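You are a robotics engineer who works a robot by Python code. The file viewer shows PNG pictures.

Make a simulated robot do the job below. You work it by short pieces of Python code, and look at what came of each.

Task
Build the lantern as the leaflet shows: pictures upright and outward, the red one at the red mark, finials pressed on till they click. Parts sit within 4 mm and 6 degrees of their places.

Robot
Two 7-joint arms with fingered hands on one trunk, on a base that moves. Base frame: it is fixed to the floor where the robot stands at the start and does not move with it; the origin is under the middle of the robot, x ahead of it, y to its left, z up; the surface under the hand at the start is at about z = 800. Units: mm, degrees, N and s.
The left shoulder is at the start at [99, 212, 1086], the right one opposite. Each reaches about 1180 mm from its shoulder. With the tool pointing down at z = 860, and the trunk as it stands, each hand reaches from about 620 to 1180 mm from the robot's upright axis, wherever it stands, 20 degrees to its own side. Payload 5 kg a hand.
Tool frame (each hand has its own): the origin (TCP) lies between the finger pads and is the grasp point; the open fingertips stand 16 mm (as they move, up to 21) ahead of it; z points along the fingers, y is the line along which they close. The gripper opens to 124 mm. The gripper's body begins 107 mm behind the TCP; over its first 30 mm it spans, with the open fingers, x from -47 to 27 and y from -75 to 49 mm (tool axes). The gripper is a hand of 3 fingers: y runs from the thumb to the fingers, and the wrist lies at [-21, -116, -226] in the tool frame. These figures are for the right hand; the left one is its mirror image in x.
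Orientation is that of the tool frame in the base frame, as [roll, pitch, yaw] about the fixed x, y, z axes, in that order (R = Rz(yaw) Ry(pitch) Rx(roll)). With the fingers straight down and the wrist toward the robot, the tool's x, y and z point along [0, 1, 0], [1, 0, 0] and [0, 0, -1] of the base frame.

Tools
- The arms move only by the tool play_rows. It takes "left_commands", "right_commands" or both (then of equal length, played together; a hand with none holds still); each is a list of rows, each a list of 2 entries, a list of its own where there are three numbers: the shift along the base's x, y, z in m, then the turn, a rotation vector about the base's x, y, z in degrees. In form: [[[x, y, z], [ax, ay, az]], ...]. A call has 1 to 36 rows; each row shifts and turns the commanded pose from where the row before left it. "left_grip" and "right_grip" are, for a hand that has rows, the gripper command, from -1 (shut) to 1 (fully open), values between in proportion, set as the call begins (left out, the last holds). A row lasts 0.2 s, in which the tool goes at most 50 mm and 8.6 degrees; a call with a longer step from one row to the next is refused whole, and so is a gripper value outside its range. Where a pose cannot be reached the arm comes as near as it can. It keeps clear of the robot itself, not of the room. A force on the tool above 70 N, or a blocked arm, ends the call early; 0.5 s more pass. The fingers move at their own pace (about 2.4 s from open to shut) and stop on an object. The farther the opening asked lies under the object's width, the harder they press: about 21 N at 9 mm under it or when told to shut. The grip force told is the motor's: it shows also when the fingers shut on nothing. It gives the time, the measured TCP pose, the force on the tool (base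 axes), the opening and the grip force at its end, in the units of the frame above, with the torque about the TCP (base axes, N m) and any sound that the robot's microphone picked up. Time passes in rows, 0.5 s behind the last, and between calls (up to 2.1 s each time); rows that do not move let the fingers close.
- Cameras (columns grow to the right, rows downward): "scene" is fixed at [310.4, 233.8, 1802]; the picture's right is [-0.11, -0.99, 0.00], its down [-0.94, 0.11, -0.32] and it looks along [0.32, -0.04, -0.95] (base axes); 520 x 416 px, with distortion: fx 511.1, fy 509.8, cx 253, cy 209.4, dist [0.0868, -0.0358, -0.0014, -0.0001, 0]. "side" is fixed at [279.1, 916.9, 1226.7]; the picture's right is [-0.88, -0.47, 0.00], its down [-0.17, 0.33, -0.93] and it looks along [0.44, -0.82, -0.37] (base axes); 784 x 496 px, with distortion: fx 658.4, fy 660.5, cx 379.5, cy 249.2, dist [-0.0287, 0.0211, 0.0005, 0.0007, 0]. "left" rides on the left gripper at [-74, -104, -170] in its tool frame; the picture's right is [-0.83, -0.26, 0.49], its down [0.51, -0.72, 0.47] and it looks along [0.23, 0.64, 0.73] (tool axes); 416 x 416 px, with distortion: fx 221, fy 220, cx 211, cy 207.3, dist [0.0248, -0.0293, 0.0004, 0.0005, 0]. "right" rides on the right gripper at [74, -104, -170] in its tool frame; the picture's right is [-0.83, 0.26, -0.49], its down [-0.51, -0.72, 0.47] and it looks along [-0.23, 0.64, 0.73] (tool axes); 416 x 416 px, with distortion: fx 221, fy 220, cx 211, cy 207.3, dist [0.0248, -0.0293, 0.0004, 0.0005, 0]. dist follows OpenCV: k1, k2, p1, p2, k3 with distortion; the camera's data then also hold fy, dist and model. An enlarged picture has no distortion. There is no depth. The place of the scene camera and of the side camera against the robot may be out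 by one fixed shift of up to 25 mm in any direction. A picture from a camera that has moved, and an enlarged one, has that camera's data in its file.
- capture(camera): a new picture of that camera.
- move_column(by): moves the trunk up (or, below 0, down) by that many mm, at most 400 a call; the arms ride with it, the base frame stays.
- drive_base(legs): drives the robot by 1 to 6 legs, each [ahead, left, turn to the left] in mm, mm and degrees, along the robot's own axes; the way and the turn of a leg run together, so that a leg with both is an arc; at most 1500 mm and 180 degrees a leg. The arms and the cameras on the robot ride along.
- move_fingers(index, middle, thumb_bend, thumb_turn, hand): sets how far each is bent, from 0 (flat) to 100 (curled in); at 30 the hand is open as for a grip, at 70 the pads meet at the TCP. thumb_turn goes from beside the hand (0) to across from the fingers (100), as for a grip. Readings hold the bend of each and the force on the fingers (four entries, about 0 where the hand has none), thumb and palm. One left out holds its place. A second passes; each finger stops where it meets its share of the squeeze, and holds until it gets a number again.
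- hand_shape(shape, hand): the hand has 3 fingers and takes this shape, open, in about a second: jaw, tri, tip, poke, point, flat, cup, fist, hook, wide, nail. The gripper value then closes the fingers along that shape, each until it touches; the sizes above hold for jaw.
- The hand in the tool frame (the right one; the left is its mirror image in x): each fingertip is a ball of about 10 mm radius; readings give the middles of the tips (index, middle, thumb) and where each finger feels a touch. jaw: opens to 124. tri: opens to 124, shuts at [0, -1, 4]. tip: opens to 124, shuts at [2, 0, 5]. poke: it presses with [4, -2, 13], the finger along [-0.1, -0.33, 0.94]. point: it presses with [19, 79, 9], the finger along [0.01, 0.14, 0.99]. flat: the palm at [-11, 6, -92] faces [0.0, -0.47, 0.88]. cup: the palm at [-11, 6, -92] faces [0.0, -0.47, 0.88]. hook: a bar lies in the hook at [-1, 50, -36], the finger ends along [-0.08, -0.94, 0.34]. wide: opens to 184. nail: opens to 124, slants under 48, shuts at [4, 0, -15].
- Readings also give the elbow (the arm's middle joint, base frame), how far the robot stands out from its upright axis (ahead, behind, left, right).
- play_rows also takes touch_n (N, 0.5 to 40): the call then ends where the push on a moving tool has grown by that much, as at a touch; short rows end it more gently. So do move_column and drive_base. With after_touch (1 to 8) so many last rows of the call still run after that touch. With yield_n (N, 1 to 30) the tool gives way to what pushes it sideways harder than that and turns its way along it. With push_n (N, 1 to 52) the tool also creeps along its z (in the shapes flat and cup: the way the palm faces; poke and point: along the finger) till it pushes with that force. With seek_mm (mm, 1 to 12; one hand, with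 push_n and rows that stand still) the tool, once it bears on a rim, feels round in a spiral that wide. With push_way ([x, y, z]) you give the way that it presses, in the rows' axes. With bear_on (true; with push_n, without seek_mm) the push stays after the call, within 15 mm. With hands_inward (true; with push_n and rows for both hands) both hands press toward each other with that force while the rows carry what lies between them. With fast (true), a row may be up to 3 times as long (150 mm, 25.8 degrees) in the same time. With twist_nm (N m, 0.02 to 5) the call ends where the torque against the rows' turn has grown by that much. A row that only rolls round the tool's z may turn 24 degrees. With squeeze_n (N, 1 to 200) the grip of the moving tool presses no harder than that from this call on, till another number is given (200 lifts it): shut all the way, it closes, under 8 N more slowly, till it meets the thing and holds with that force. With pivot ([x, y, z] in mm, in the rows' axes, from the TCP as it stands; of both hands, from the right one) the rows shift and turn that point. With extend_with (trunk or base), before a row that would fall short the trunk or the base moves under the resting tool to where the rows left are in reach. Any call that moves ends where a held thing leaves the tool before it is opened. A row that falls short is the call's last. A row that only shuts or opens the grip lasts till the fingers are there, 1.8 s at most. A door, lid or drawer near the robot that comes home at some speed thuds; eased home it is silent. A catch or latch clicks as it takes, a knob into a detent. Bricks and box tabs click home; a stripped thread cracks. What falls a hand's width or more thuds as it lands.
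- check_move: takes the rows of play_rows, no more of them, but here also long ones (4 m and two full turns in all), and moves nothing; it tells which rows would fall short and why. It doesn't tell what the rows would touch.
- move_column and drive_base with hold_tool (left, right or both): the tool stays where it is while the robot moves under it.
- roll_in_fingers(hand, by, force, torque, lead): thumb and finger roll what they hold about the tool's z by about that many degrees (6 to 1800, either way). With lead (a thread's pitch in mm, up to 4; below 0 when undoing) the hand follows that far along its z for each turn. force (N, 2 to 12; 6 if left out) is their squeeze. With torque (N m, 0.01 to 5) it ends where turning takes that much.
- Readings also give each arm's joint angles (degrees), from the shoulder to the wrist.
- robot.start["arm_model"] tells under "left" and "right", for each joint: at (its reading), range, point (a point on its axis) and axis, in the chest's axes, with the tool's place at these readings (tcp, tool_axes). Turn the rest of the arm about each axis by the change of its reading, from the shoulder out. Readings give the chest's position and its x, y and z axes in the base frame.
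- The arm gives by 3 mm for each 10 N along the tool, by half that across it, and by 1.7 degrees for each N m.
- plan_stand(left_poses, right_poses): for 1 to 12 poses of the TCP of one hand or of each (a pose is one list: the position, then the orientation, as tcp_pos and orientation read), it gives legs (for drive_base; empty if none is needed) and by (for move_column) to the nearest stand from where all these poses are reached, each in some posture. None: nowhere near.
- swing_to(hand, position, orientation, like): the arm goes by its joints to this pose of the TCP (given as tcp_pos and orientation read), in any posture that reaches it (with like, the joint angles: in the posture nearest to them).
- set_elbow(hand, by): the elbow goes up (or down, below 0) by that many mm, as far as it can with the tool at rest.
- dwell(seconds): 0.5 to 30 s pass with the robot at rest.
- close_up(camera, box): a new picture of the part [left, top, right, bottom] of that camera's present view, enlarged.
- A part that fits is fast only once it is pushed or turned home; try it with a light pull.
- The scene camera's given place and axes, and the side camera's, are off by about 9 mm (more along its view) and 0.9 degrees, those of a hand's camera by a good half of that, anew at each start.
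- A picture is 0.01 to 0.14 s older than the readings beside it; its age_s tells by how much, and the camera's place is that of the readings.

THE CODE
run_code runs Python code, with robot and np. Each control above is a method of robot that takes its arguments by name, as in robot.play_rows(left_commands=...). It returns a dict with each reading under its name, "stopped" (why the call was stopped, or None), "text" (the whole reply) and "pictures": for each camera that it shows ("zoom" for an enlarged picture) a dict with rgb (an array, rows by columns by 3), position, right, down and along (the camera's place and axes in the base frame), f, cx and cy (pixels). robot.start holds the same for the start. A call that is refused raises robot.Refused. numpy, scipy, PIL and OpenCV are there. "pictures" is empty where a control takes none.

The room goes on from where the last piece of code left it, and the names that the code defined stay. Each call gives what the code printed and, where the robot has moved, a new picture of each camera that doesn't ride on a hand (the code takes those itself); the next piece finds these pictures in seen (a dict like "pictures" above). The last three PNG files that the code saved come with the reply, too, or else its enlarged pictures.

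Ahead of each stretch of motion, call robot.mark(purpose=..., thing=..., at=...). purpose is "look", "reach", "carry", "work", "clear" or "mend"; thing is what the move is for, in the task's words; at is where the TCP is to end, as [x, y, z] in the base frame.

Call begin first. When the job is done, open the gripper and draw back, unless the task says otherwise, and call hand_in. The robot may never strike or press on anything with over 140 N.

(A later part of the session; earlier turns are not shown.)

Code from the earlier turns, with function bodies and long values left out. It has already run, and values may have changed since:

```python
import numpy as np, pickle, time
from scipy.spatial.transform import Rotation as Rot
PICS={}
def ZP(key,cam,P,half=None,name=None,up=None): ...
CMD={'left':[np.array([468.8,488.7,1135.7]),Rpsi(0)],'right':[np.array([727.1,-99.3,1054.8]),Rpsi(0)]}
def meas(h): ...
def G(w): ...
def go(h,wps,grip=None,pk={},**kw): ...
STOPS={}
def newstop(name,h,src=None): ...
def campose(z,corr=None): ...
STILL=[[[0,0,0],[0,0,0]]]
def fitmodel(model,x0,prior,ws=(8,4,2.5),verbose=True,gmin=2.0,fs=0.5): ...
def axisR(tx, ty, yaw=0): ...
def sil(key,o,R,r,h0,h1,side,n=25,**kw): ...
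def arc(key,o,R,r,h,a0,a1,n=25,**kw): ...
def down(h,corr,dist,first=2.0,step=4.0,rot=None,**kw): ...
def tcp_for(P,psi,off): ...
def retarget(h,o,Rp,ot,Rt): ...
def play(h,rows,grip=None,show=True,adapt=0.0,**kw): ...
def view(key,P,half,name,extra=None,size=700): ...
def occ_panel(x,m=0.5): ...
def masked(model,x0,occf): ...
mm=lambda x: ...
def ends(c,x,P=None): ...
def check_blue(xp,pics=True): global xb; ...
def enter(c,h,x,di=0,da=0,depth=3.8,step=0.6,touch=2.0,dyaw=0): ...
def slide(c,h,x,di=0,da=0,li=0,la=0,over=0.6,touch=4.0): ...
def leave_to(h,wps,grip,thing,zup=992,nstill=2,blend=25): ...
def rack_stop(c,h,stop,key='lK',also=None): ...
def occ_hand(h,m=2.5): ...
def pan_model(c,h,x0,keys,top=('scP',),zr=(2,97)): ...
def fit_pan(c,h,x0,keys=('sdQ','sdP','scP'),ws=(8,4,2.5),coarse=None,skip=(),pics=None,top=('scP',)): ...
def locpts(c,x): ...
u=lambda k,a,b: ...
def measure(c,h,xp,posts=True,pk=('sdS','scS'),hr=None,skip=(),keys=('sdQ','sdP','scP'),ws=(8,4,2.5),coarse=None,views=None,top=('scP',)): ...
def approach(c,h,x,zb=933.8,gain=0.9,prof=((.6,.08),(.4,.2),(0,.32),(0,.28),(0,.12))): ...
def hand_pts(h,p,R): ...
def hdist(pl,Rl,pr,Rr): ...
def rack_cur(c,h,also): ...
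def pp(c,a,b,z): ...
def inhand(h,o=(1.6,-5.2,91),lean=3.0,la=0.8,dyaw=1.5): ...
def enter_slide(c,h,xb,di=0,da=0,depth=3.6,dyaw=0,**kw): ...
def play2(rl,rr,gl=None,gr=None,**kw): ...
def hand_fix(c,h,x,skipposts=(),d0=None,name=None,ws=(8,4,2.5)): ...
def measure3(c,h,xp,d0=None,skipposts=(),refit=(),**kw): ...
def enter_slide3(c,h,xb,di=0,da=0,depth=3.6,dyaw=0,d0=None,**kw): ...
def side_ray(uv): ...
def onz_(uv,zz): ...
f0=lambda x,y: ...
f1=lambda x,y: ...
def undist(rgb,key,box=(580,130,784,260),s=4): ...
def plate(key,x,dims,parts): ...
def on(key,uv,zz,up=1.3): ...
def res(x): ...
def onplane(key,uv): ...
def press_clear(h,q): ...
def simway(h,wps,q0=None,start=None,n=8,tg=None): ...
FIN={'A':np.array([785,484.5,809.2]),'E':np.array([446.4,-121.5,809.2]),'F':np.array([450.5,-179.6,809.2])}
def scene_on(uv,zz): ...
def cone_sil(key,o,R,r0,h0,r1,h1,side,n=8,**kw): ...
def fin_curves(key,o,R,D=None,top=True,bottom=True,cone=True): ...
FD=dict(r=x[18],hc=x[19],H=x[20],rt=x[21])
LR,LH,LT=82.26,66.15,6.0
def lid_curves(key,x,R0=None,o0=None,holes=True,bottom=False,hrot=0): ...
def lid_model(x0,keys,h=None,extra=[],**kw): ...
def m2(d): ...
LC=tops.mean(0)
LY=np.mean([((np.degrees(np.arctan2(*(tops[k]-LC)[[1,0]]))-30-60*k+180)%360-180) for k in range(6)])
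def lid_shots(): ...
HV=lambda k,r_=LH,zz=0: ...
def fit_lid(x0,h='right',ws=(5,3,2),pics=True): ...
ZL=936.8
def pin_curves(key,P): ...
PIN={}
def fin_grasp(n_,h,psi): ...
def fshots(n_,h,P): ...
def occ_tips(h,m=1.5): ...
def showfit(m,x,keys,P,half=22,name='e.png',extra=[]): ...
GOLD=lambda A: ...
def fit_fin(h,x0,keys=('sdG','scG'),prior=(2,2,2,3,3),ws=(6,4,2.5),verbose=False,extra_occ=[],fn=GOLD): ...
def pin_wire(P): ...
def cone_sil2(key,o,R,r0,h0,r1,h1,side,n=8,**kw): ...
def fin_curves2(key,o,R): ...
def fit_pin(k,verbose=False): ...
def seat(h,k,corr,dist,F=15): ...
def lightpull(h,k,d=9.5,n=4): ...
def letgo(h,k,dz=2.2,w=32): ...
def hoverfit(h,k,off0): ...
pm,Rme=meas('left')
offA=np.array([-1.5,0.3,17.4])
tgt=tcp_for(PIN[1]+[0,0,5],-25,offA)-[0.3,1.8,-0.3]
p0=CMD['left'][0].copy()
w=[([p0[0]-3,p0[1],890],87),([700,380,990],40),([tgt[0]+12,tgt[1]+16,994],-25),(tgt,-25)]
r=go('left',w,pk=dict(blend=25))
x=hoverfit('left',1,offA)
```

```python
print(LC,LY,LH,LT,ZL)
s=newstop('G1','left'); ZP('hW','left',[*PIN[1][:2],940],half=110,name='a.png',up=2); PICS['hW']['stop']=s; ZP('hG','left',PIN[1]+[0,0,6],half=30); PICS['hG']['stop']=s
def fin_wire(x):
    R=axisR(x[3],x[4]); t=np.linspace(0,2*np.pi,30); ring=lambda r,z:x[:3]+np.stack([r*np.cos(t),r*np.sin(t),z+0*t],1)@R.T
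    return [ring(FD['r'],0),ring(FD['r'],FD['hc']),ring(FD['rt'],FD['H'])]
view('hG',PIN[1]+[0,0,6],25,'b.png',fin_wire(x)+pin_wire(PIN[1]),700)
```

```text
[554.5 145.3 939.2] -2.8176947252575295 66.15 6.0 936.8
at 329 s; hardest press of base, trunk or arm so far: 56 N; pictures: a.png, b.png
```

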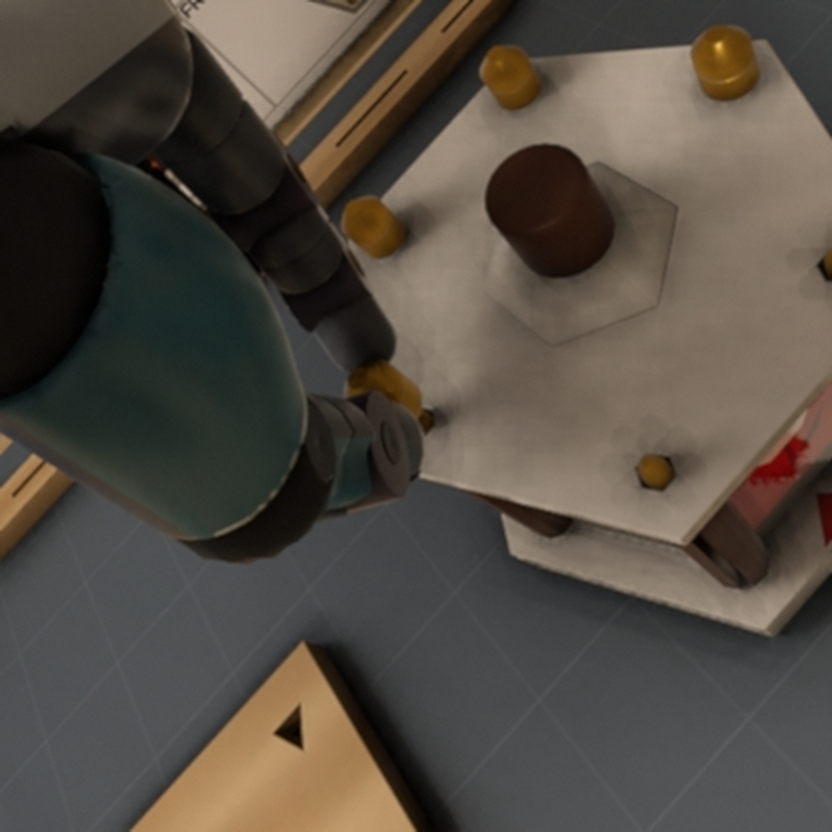

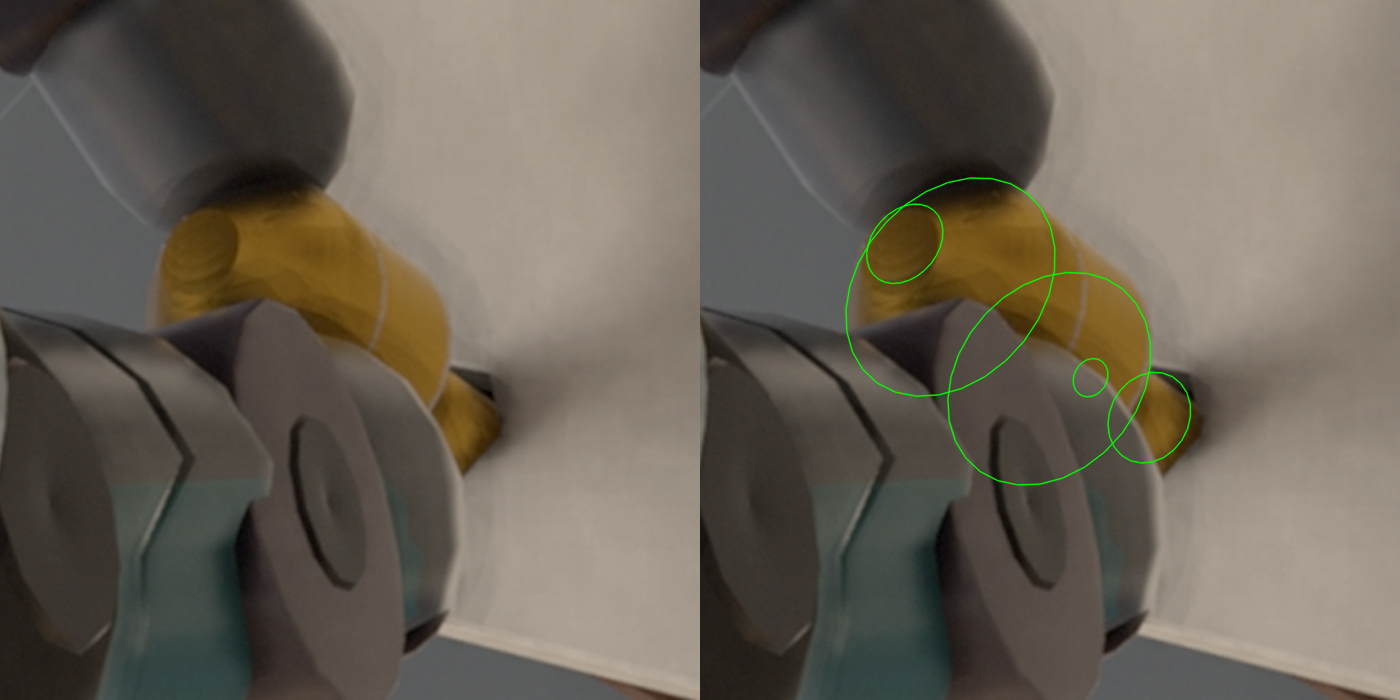

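```python
def hand_tie(key,pins,fins,verbose=True):
    # shift of the hand camera so that bare pins / set finials fall on their places
    st=STOPS[PICS[key]['stop']]; I=np.eye(3)
    def curves():
        out=[]
        for k in pins: 
            o=np.array([*PIN[k][:2],ZL]); out+=[sil(key,o,I,3.4,0.5,3.6,s,4,along=0,fn=GOLD) for s in (1,-1)]+[arc(key,o,I,3.4,0.2,-60,60,6,along=0,fn=GOLD)]
        for k in fins:
            o=np.array([*PIN[k][:2],ZL-.3]); out+=[sil(key,o,I,FD['r'],1,13,s,6,along=0,fn=GOLD) for s in (1,-1)]+[arc(key,o,I,FD['r'],0.1,-70,70,8,along=0,fn=GOLD)]
        return out
    def mod(d):
        out=curves()
        for c in out: c['P']=c['P']-d[:3]
        return out
    m=masked(mod,np.zeros(3),lambda c:occ_hand(st['h'],1)+[('cyl',np.array([*LC[:2],ZL]),I[2],15,0,35)])
    d,sd,f=fitmodel(m,np.zeros(3),[2,2,1],ws=(4,2.5,2),verbose=False,gmin=1.0); print('hand cam shift',d,sd)
    st['d'][:3]+=d; return d
hand_tie('hW',[2],[0,5,4])
def fin_curves2(key,o,R):
    D=FD
    if key[:2]=='sc':
        return [sil(key,o,R,FD['r'],1.2,FD['hc']-1,s,8,along=1) for s in (1,-1)]+[arc(key,o,R,FD['r']-.1,0.1,-75,75,16,along=1),arc(key,o,R,FD['r']-.1,FD['hc'],115,245,14,along=1),arc(key,o,R,FD['rt'],FD['H'],0,330,12,along=0,ws=.6,wt=.6)]
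    if key[0]=='h':
        return [sil(key,o,R,FD['r'],1.2,FD['hc']-1,s,10,along=1,wt=.6) for s in (1,-1)]+[arc(key,o,R,FD['r']-.1,0.1,-85,85,20,along=1,wt=.6),arc(key,o,R,FD['r']-.1,FD['hc'],115,245,14,along=1,wt=.4),arc(key,o,R,FD['rt'],FD['H'],0,330,12,along=0,wt=.5)]
    out=[sil(key,o,R,D['r'],1.2,D['hc']-1,s,14,along=1) for s in (1,-1)]
    out+=cone_sil2(key,o,R,D['r'],D['hc'],D['rt'],D['H'],1)+cone_sil2(key,o,R,D['r'],D['hc'],D['rt'],D['H'],-1)
    out.append(arc(key,o,R,D['r']-.1,0.1,-75,75,16,along=1)); out.append(arc(key,o,R,D['rt'],D['H'],110,250,10,along=0,ws=.7))
    return out
def fit_fin(h,x0,keys=('sdG','scG'),prior=(2,2,2,3,3),ws=(6,4,2.5),verbose=False,extra_occ=[],fn=GOLD):
    oc=(occ_tips(h,0.5) if h else [])+extra_occ
    def mod(x):
        R=axisR(x[3],x[4]); out=sum([fin_curves2(k,x[:3],R) for k in keys],[])
        for c in out:
            if not (c['key'][:2]!='sd' and c['nm']=='arc20'): c['fn']=fn
        return out
    m=masked(mod,np.array(x0,float),lambda c:oc)
    x,sd,f=fitmodel(m,x0,prior,ws=ws,verbose=verbose,gmin=1.0); print('finial',x,'sd',sd)
    return x,m
x,m=fit_fin('left',x,keys=('sdG','hG'),verbose=True,ws=(6,4,3),prior=(2,2,2,4,4))
showfit(m,x,('sdG','hG'),PIN[1]+[0,0,8],half=25,extra=pin_wire(PIN[1]))
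pm,Rme=meas('left'); print('off from pin',x[:3]-PIN[1],'in tool',Rme.T@(x[:3]-pm),Rme.T@axisR(*x[3:5])[:,2])
```

```text
hand cam shift [ 0.22 -1.15 -2.42] [0.24 0.14 0.35]
    sdG sil-1 12/14 in med 0.07
    sdG cone-1 8/8 in med 0.32
    sdG arc0 12/16 in med 0.02
    sdG arc20 8/10 in med 0.20
    hG sil+1 7/10 in med -0.29
    hG arc0 1/8 in med -0.46
    hG arc14 2/12 in med -0.52
    hG arc20 6/12 in med 0.41
finial [556.54 212.48 951.56   4.93  -6.49] sd [0.06 0.08 0.04 0.37 0.35]
off from pin [-0.91  0.63  5.56] in tool [-0.06 -0.1  18.94] [-0.07  0.13 -0.99]
at 329 s; hardest press of base, trunk or arm so far: 56 N; pictures: e.png
```

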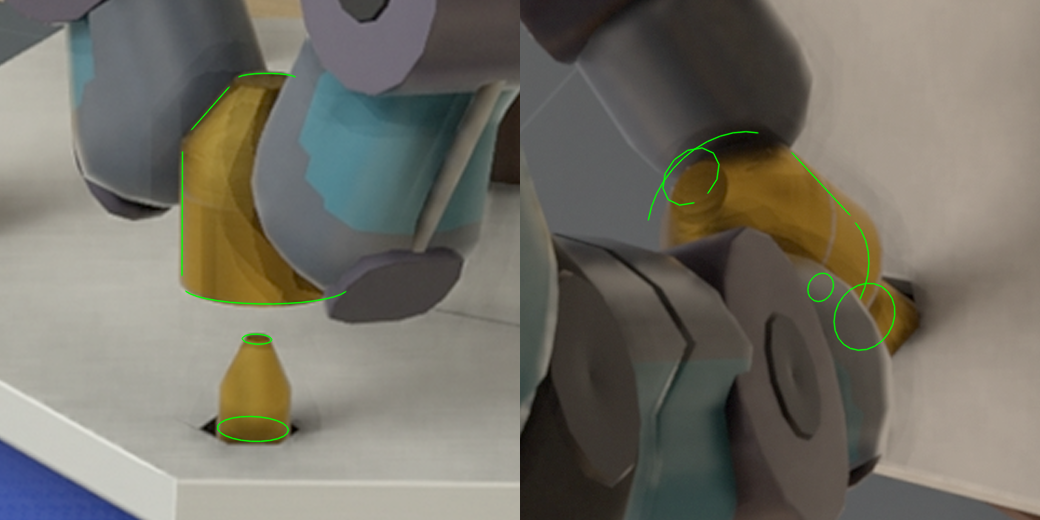

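```python
st=STOPS['G1']; st['d'][:]=0
c_,Rc=campose(PICS['hG']); st['d'][:3]=-0.5*Rc[:,0]-0.35*Rc[:,1]
def fit_fin(h,x0,keys=('sdG','scG'),prior=(2,2,2,3,3),ws=(6,4,2.5),verbose=False,extra_occ=[],fn=GOLD):
    oc=(occ_tips(h,0.5) if h else [])+extra_occ
    def mod(x):
        R=axisR(x[3],x[4]); out=sum([fin_curves2(k,x[:3],R) for k in keys],[])
        for c in out:
            if c['key'][0]=='h': continue
            if not (c['key'][:2]!='sd' and c['nm']=='arc20'): c['fn']=fn
        return out
    m=masked(mod,np.array(x0,float),lambda c:oc)
    x,sd,f=fitmodel(m,x0,prior,ws=ws,verbose=verbose,gmin=0.8); print('finial',x,'sd',sd)
    return x,m
x,m=fit_fin('left',[556.2,213.3,952,4,-4],keys=('sdG','hG'),verbose=True,ws=(7,5,4),prior=(2,2,2,4,4))
showfit(m,x,('sdG','hG'),PIN[1]+[0,0,8],half=22,extra=pin_wire(PIN[1])+fin_wire(x)[:1])
pm,Rme=meas('left'); print('off from pin',x[:3]-PIN[1],'in tool',Rme.T@(x[:3]-pm),Rme.T@axisR(*x[3:5])[:,2])
```

```text
sdG sil-1 13/14 in med -0.18
    sdG cone-1 8/8 in med -0.49
    sdG arc0 14/16 in med 0.45
    sdG arc20 2/10 in med 1.76
    hG sil+1 6/10 in med -0.79
    hG arc0 2/7 in med 1.52
    hG arc14 1/12 in med 1.57
    hG arc20 3/12 in med -1.73
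finial [556.36 212.74 952.17   3.46  -2.03] sd [0.07 0.08 0.04 0.43 0.36]
off from pin [-1.09  0.89  6.17] in tool [ 0.09 -0.37 18.33] [-0.01  0.07 -1.  ]
at 329 s; hardest press of base, trunk or arm so far: 56 N; pictures: e.png
```

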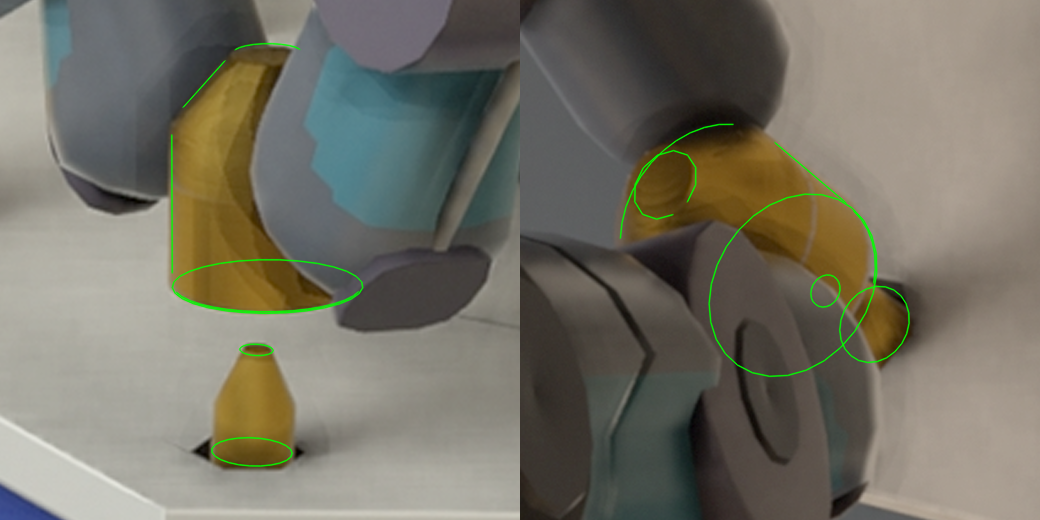

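```python
def lower_on(h,k,x,tilt,gap=0.5,touch=3.5,bias=(0,0)):
    robot.mark(purpose='work',thing='finial',at=[float(round(PIN[k][0])),float(round(PIN[k][1])),954.])
    pt,Rt=retarget(h,x[:3],axisR(*tilt),[PIN[k][0]+bias[0],PIN[k][1]+bias[1],x[2]-2.5],np.eye(3)); p,R=CMD[h]
    rows=[[((pt-p)/1000).tolist(),Rot.from_matrix(Rt@R.T).as_rotvec(degrees=True).tolist()]]
    d=x[2]-2.5-ZL-gap; n=int(np.ceil(d/2)); rows+=[[[0,0,-d/n/1000],[0,0,0]]]*n
    print(rows[0],d)
    r=play(h,rows,touch_n=touch); print(r[h+'_fingertips'],r[h+'_finger forces'],r.get(h+'_touch'))
    s=fshots('D',h,PIN[k]+[0,0,4])
    xx,m=fit_fin(h,[*PIN[k][:2],937.3,0,0],keys=('sdG',),verbose=False,ws=(7,3,2.5),prior=(1,0.3,2,2,0.5)); print('over lid',xx[2]-ZL)
    return r
r=lower_on('left',1,x,(2.6,-1.8))
```

```text
[[0.0003362974192762067, -0.00037115156200280807, -0.0024351596900702363], [-1.8000000000000058, -2.6000000000000116, -7.800045628619264e-16]] 12.37080424206215
t=330.5 stopped=None
 left pos [557.1, 213.2, 955.3] ori [176.6, 0.6, 64.8] F [0.0, -0.1, 2.3] T [-0.01, 0.01, 0.02] w 14.2 gf 16.1 q [125.1, 58.6, -121.8, 115.6, 54.8, -36.6, 51.3]
  meas-cmd [-0.75  2.03  1.41] [-0.18 -0.23 -0.18]
[[-3.0, 15.3, 4.3], [13.2, -2.3, -71.1], [-0.8, -15.1, 2.6]] [14.4, 0.0, 0.0, 0.0, 14.3, 0.1] [[-1.4, 7.0, 3.7], None, [-1.5, -7.6, 3.4]]
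finial [556.81 211.77 937.67   0.76  -2.77] sd [0.15 0.32 0.14 0.52 0.81]
over lid 0.8733455081311376
at 331 s; hardest press of base, trunk or arm so far: 56 N; pictures: scene, side, d.png
```

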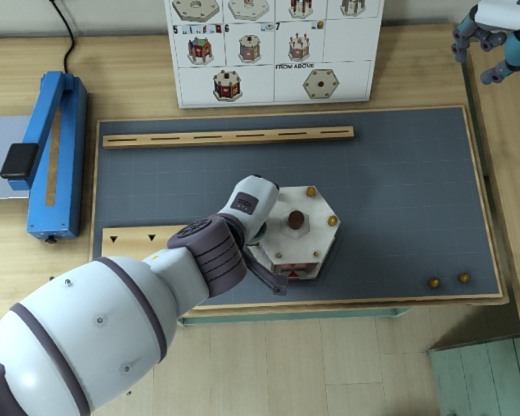

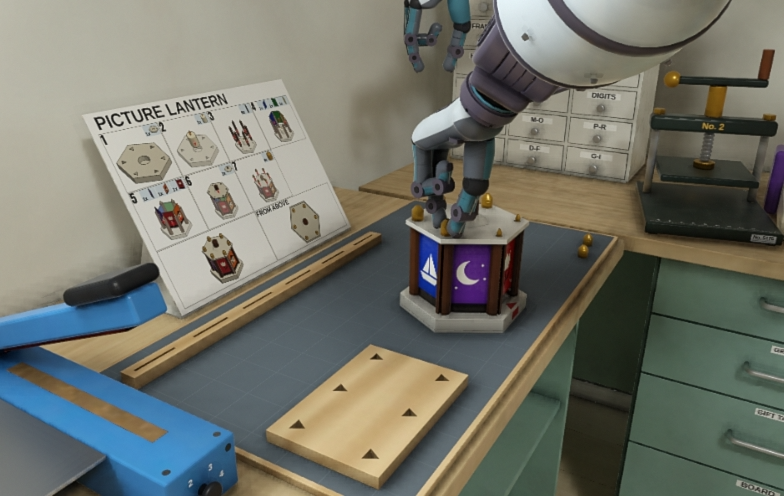

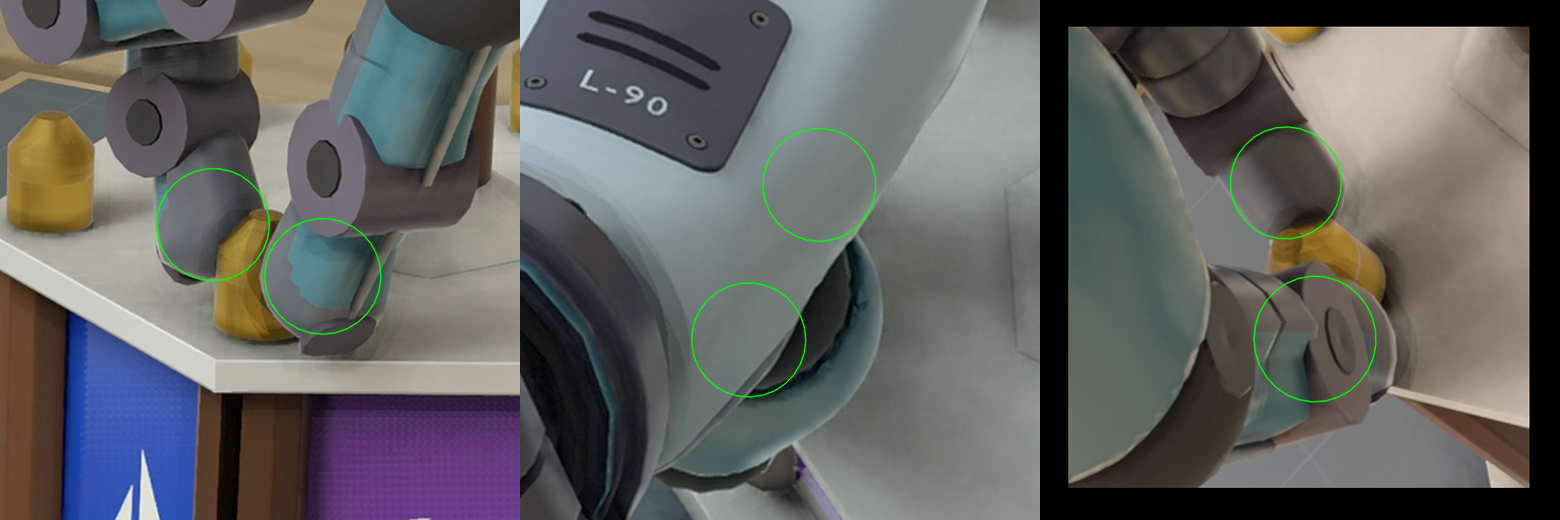

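```python
def presson(h,k,F=15):
    r=play(h,STILL*5,push_n=F,push_way=[0,0,-1]); print(r[h+'_fingertips'],r[h+'_finger forces'],r.get(h+'_touch'),'heard',r.get('heard'))
    s=fshots('D',h,PIN[k]+[0,0,4])
    x,m=fit_fin(h,[*PIN[k][:2],936.3,0,0],keys=('sdG',),verbose=False,ws=(7,3,2.5),prior=(1,0.3,2,2,0.5)); print('over lid',x[2]-ZL)
    return r
r=presson('left',1)
```

```text
t=332.0 stopped=None
 left pos [557.7, 212.0, 952.6] ori [176.5, 0.6, 64.8] F [-0.6, 0.7, 13.2] T [-0.01, 0.06, -0.01] w 15.0 gf 19.8 q [124.5, 58.5, -121.5, 115.4, 54.3, -36.5, 51.5]
  meas-cmd [-0.15  0.83  0.  ] [-0.22 -0.32 -0.18]
   heard snap
[[-3.0, 15.3, 4.3], [13.2, -2.3, -71.1], [-1.3, -14.6, 2.1]] [19.3, 0.0, 0.0, 0.0, 22.1, 0.0] [[-2.0, 9.4, 4.1], None, [-2.2, -7.7, 5.1]] heard snap
finial [556.81 211.76 936.67   3.86  -6.79] sd [0.15 0.32 0.14 0.52 0.6 ]
over lid -0.130398206071618
at 332 s; hardest press of base, trunk or arm so far: 56 N; pictures: scene, side, d.png
```

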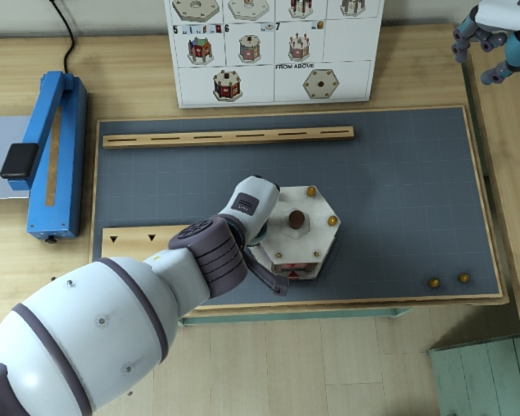

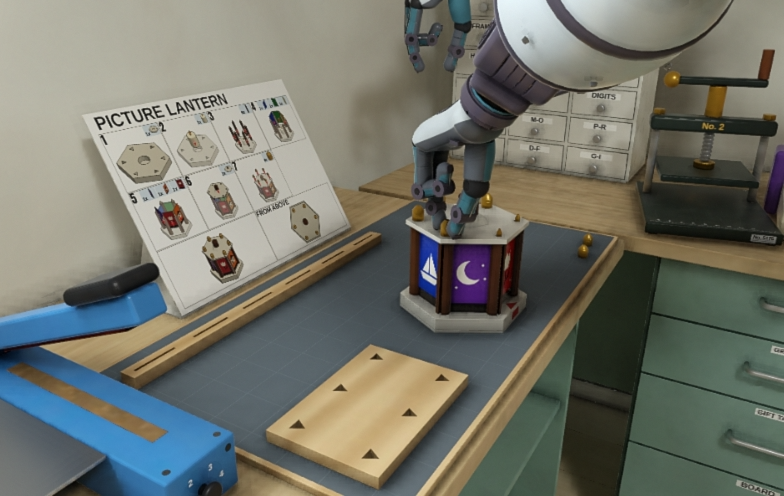

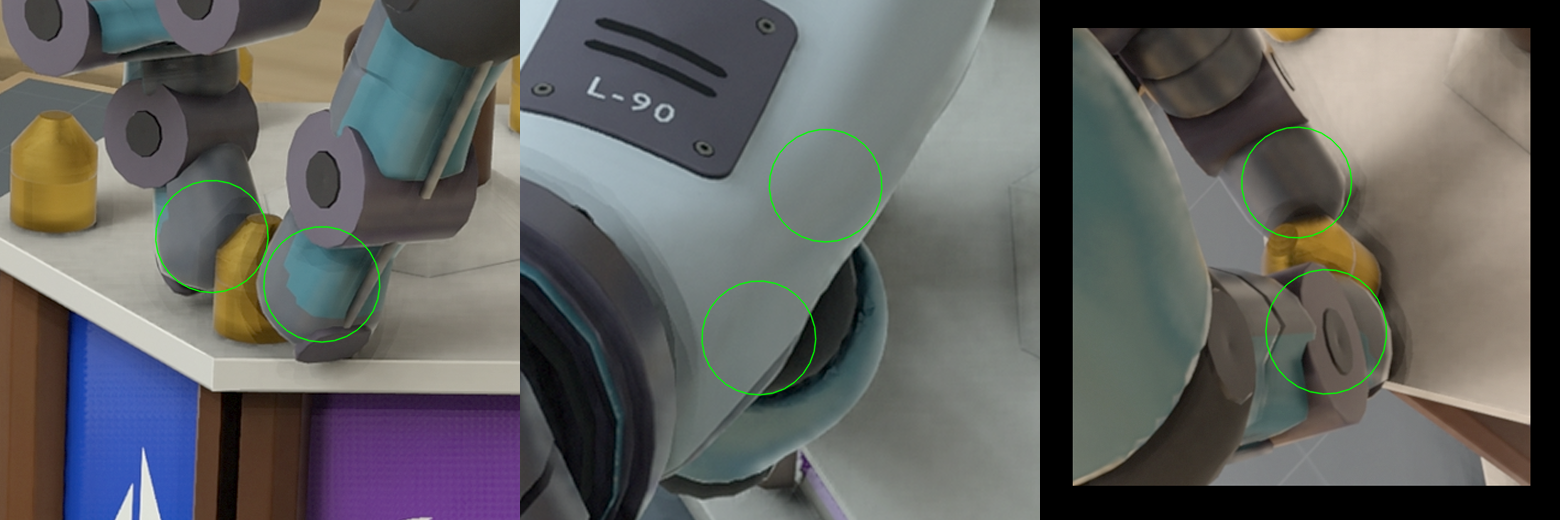

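```python
r=lightpull('left',1,d=9.5)
```

```text
t=333.7 stopped=None
 left pos [557.9, 211.8, 954.3] ori [176.7, 0.7, 64.8] F [0.2, 0.1, -1.3] T [0.03, -0.02, 0.02] w 12.7 gf 16.8 q [124.6, 58.8, -121.3, 115.7, 54.7, -36.9, 51.2]
  meas-cmd [ 0.05  0.63 -7.8 ] [-0.23 -0.09 -0.18]
mean force [0.21, 0.32, -1.26] rose 1.6999999999999318 [14.1, 0.0, 0.1, 0.0, 14.1, 0.1]
finial [556.35 211.74 936.85   3.25  -6.51] sd [0.16 0.34 0.14 0.5  0.63]
0.05215482084940959
at 334 s; hardest press of base, trunk or arm so far: 56 N; pictures: scene, side, d.png
```

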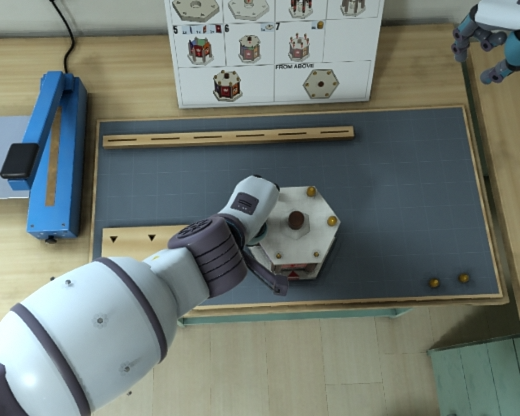

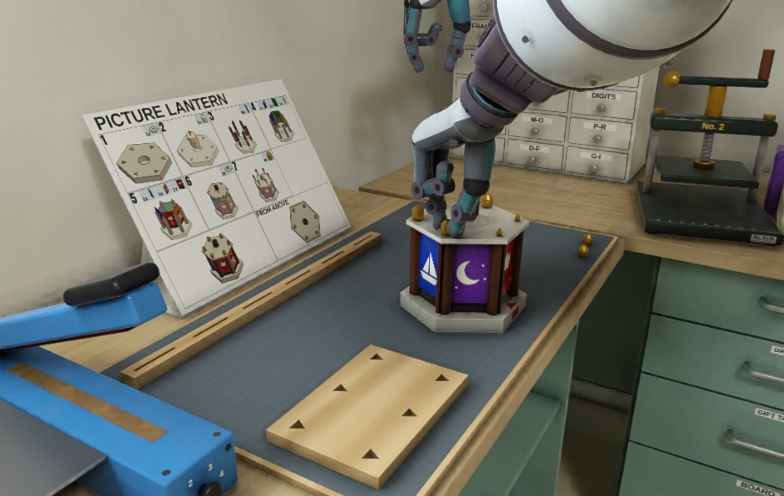

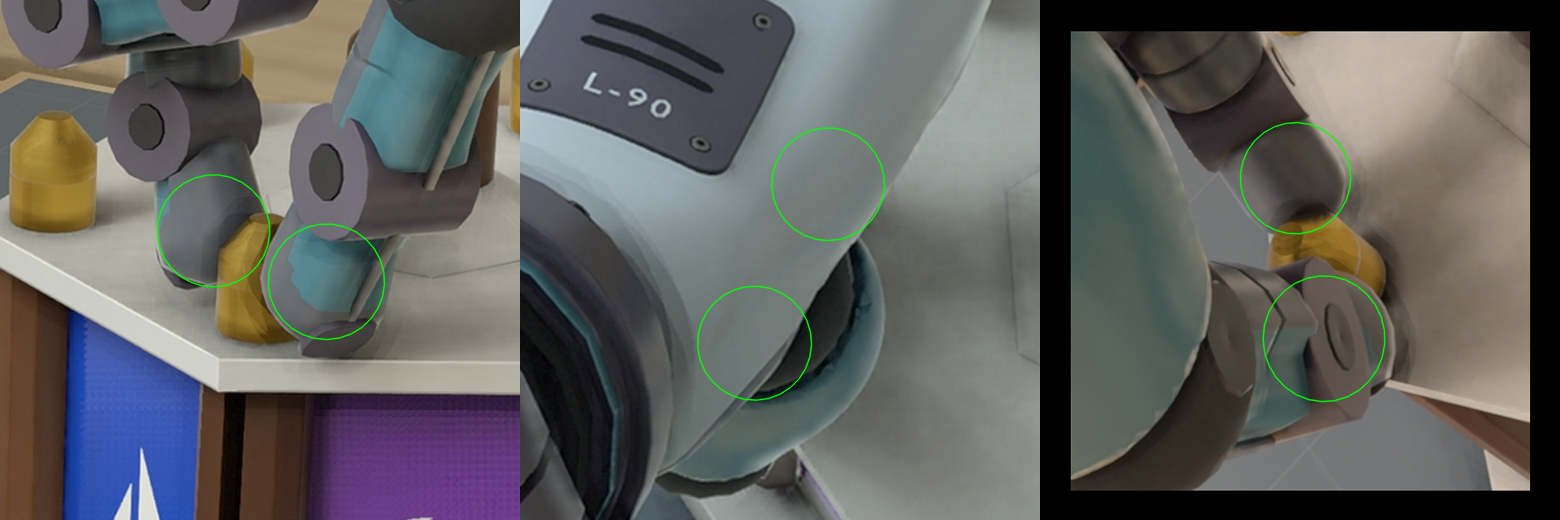

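```python
r=lightpull('left',1,d=1.1,n=1)
ZP('scE','scene',[448,-150,815],half=70,name='a.png'); ZP('sdE','side',[448,-150,815],half=70,name='b.png')
```

```text
t=334.8 stopped=None
 left pos [558.0, 213.1, 955.3] ori [176.7, 0.7, 64.8] F [0.1, -0.9, -1.5] T [0.04, 0.04, 0.0] w 14.7 gf 18.5 q [124.8, 58.8, -121.2, 115.7, 55.0, -37.0, 51.0]
  meas-cmd [ 0.15  1.93 -7.9 ] [-0.23 -0.09 -0.18]
mean force [-0.12, 0.16, -1.77] rose 1.0 [14.9, 0.0, 0.0, 0.0, 15.0, 0.1]
finial [556.37 211.76 938.27   3.52  -6.41] sd [0.15 0.32 0.13 0.51 0.58]
1.4712958622251335
at 335 s; hardest press of base, trunk or arm so far: 56 N; pictures: scene, side, d.png, a.png, b.png
```

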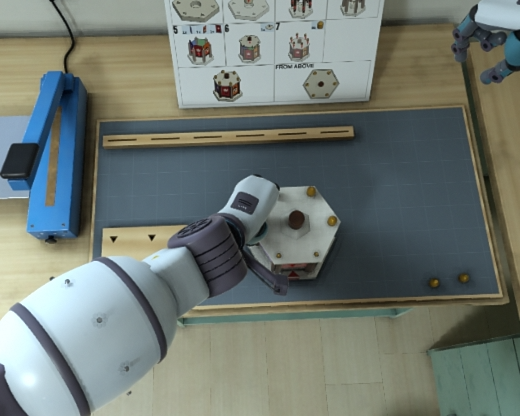

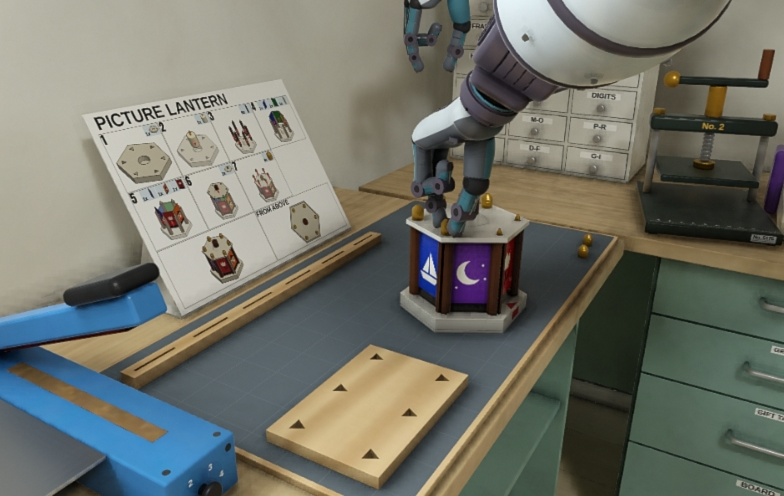

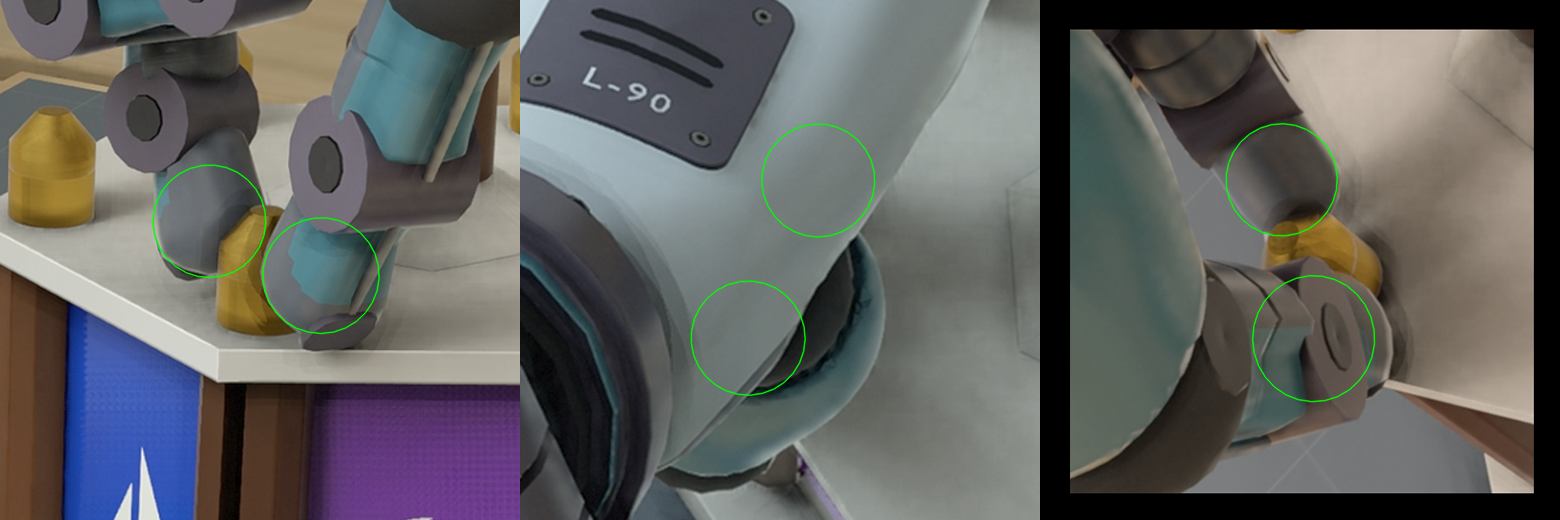

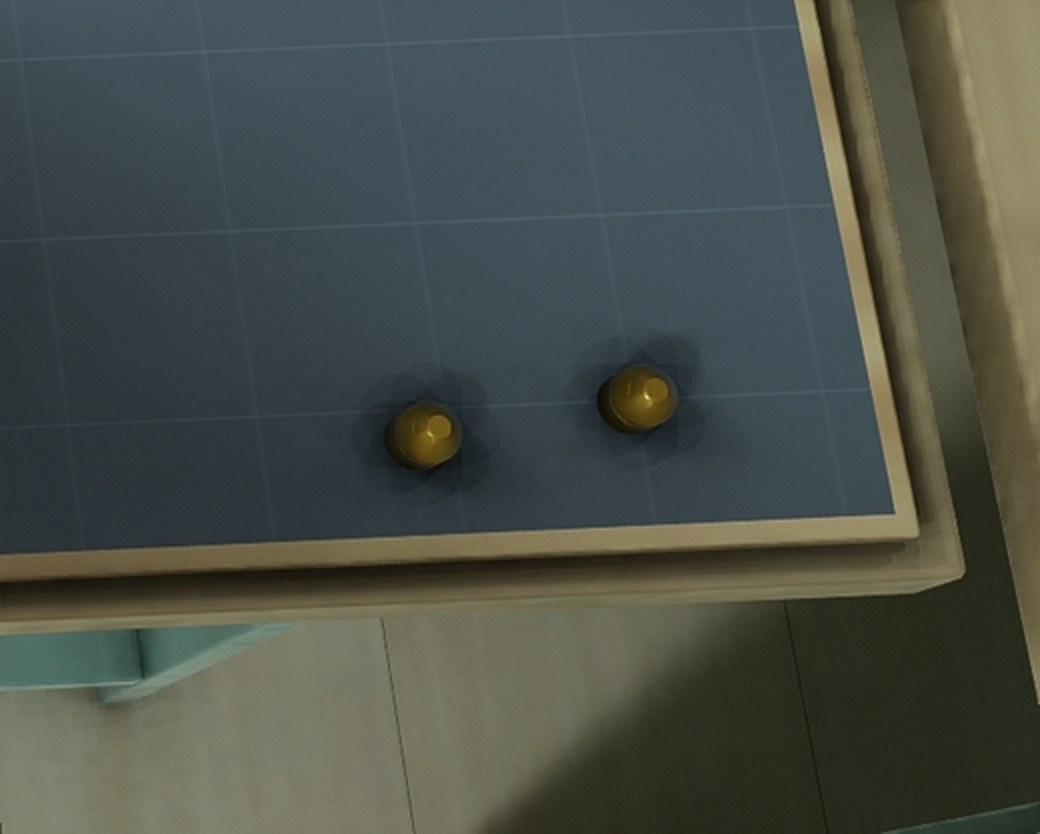

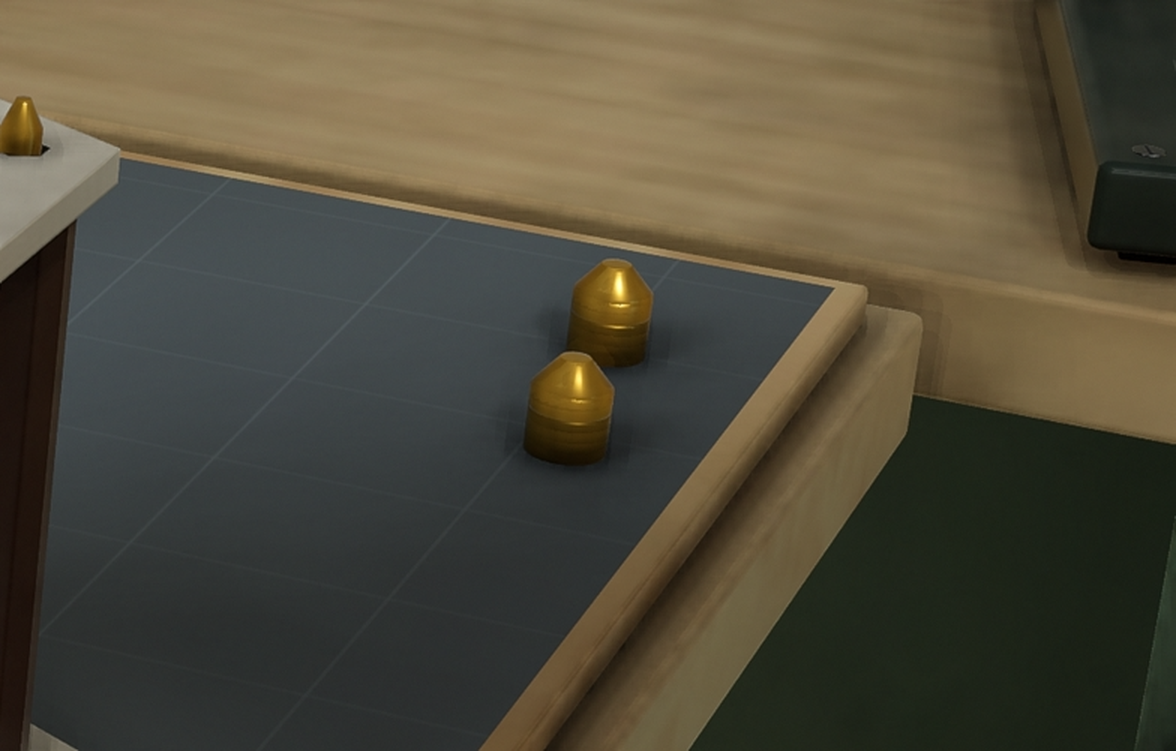

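```python
CMD['left'][0][2]=954.6
p0=CMD['left'][0].copy()
for psi in (-5,-15):
    gE=tcp_for(FIN['E']*[1,1,0]+[0,0,821.8],psi,[-1.3,-0.4,4.3])
    print(psi,gE)
    simway('left',[([p0[0],p0[1],990],-25),([480,20,995],psi),([gE[0],gE[1],900],psi),(gE,psi),([gE[0],gE[1],900],psi),([480,40,990],-20),([495,115,954],-20)],tg=FIN['E'])
print(FIN['E'],FIN['F'])
PICS['scG']=PICS['scE']; PICS['sdG']=PICS['sdE']
for n_ in 'EF': x,m=fit_fin(None,[*FIN[n_],0,0],prior=(2,2,0.3,.3,.3),ws=(4,2.5),fn=None)
```

```text
-5 [ 446.4  -120.25  826.1 ]
[558. 211. 990.] 20 [ 130.   58. -122.  115.   64.  -41.   46.] sealer 325 lantern 193 press 732 cabinet 864 ([151, 204], array([ 191.,  600., 1359.]))
[480.  20. 995.] 10 [ 124.   36. -113.  126.   49.  -71.   96.] sealer 356 lantern 211 press 509 cabinet 642 ([220, -17], array([ 317.,  468., 1362.]))
[ 446. -120.  900.] 10 [ 113.   17. -114.  118.   42.  -78.  108.] sealer 394 lantern 199 press 354 cabinet 510 ([198, -22], array([ 385.,  319., 1290.]))
[ 446. -120.  826.] 20 [ 108.   15. -117.  113.   36.  -75.  111.] sealer 377 lantern 151 press 346 cabinet 510 ([145, -3], array([ 385.,  308., 1242.]))
[ 446. -120.  900.] 20 [ 113.   17. -114.  118.   42.  -78.  109.] sealer 380 lantern 157 press 347 cabinet 510 ([198, -22], array([ 385.,  319., 1290.]))
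[480.  40. 990.] 10 [ 126.   41. -117.  126.   49.  -57.   81.] sealer 392 lantern 204 press 382 cabinet 535 ([207, 22], array([ 289.,  505., 1371.]))
[495. 115. 954.] 10 [ 125.   50. -121.  125.   46.  -51.   74.] sealer 380 lantern 188 press 563 cabinet 699 ([159, 104], array([ 246.,  556., 1349.]))
-15 [ 446.61 -120.36  826.1 ]
[558. 211. 990.] 20 [ 130.   58. -122.  115.   64.  -41.   46.] sealer 325 lantern 193 press 732 cabinet 864 ([151, 204], array([ 191.,  600., 1359.]))
[480.  20. 995.] 10 [ 124.   39. -114.  126.   49.  -64.   86.] sealer 354 lantern 211 press 527 cabinet 660 ([214, -5], array([ 306.,  485., 1363.]))
[ 447. -120.  900.] 10 [ 113.   19. -114.  118.   40.  -71.  100.] sealer 387 lantern 193 press 372 cabinet 527 ([190, -11], array([ 380.,  340., 1290.]))
[ 447. -120.  826.] 20 [ 108.   18. -117.  114.   33.  -69.  102.] sealer 367 lantern 145 press 363 cabinet 527 ([137, 9], array([ 380.,  329., 1240.]))
[ 447. -120.  900.] 20 [ 114.   19. -114.  118.   40.  -71.  100.] sealer 369 lantern 151 press 365 cabinet 527 ([190, -11], array([ 380.,  340., 1290.]))
[480.  40. 990.] 10 [ 126.   42. -116.  126.   49.  -58.   80.] sealer 386 lantern 200 press 397 cabinet 550 ([204, 22], array([ 289.,  507., 1365.]))
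[495. 115. 954.] 10 [ 124.   50. -120.  125.   46.  -51.   74.] sealer 379 lantern 188 press 563 cabinet 699 ([157, 104], array([ 245.,  558., 1344.]))
[ 445.89 -121.51  809.05] [ 449.99 -179.45  809.  ]
finial [ 445.89 -121.22  809.2    -0.13    0.07] sd [0.05 0.1  0.05 0.24 0.28]
finial [ 450.04 -179.28  809.07   -0.12    0.07] sd [0.05 0.1  0.07 0.26 0.29]
at 335 s; hardest press of base, trunk or arm so far: 56 N; pictures: none, as the robot has not moved
```

```python
FIN['E']=np.array([445.89,-121.35,809.1]); FIN['F']=np.array([450.0,-179.35,809.05])
gE=tcp_for(FIN['E']*[1,1,0]+[0,0,821.8],-20,[-1.3,-0.4,4.3])
letgo('left',1,dz=2.4)
robot.mark(purpose='reach',thing='finial',at=[float(round(v)) for v in gE])
r=go('left',[([p0[0],p0[1],992],-25),([475,20,995],-20),([gE[0],gE[1],900],-20),(gE+[0.3,-1.5,21],-20)],pk=dict(blend=25)); print(r['left_elbow'],r['left_fingertips'])
s=fshots('E','left',FIN['E']*[1,1,0]+[0,0,828])
ZP('sdL','side',[*LC[:2],940],half=90,name='a.png')
pm,Rme=meas('left'); print('finial in tool',Rme.T@(FIN['E']-pm))
```

```text
set down [-0.9, -0.9, -0.2]
open 35.0 [0.0, 0.1, 0.1, 0.0, 0.0, 0.0] [0.1, -0.3, 0.1]
t=340.5 stopped=None
 left pos [446.3, -120.6, 847.2] ori [179.9, 0.0, 69.8] F [0.7, -0.3, 0.4] T [-0.04, 0.02, 0.0] w 35.0 gf 0.1 q [110.7, 19.6, -115.7, 116.5, 35.0, -66.3, 96.3]
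  meas-cmd [-0.71  1.17  0.1 ] [-0.03 -0.09 -0.2 ]
[380.1, 345.3, 1250.3] [[-1.8, 27.2, 4.4], [11.1, -4.0, -56.9], [0.0, -26.4, 2.5]]
finial in tool [-0.85 -0.19 38.1 ]
at 341 s; hardest press of base, trunk or arm so far: 56 N; pictures: scene, side, d.png, a.png
```

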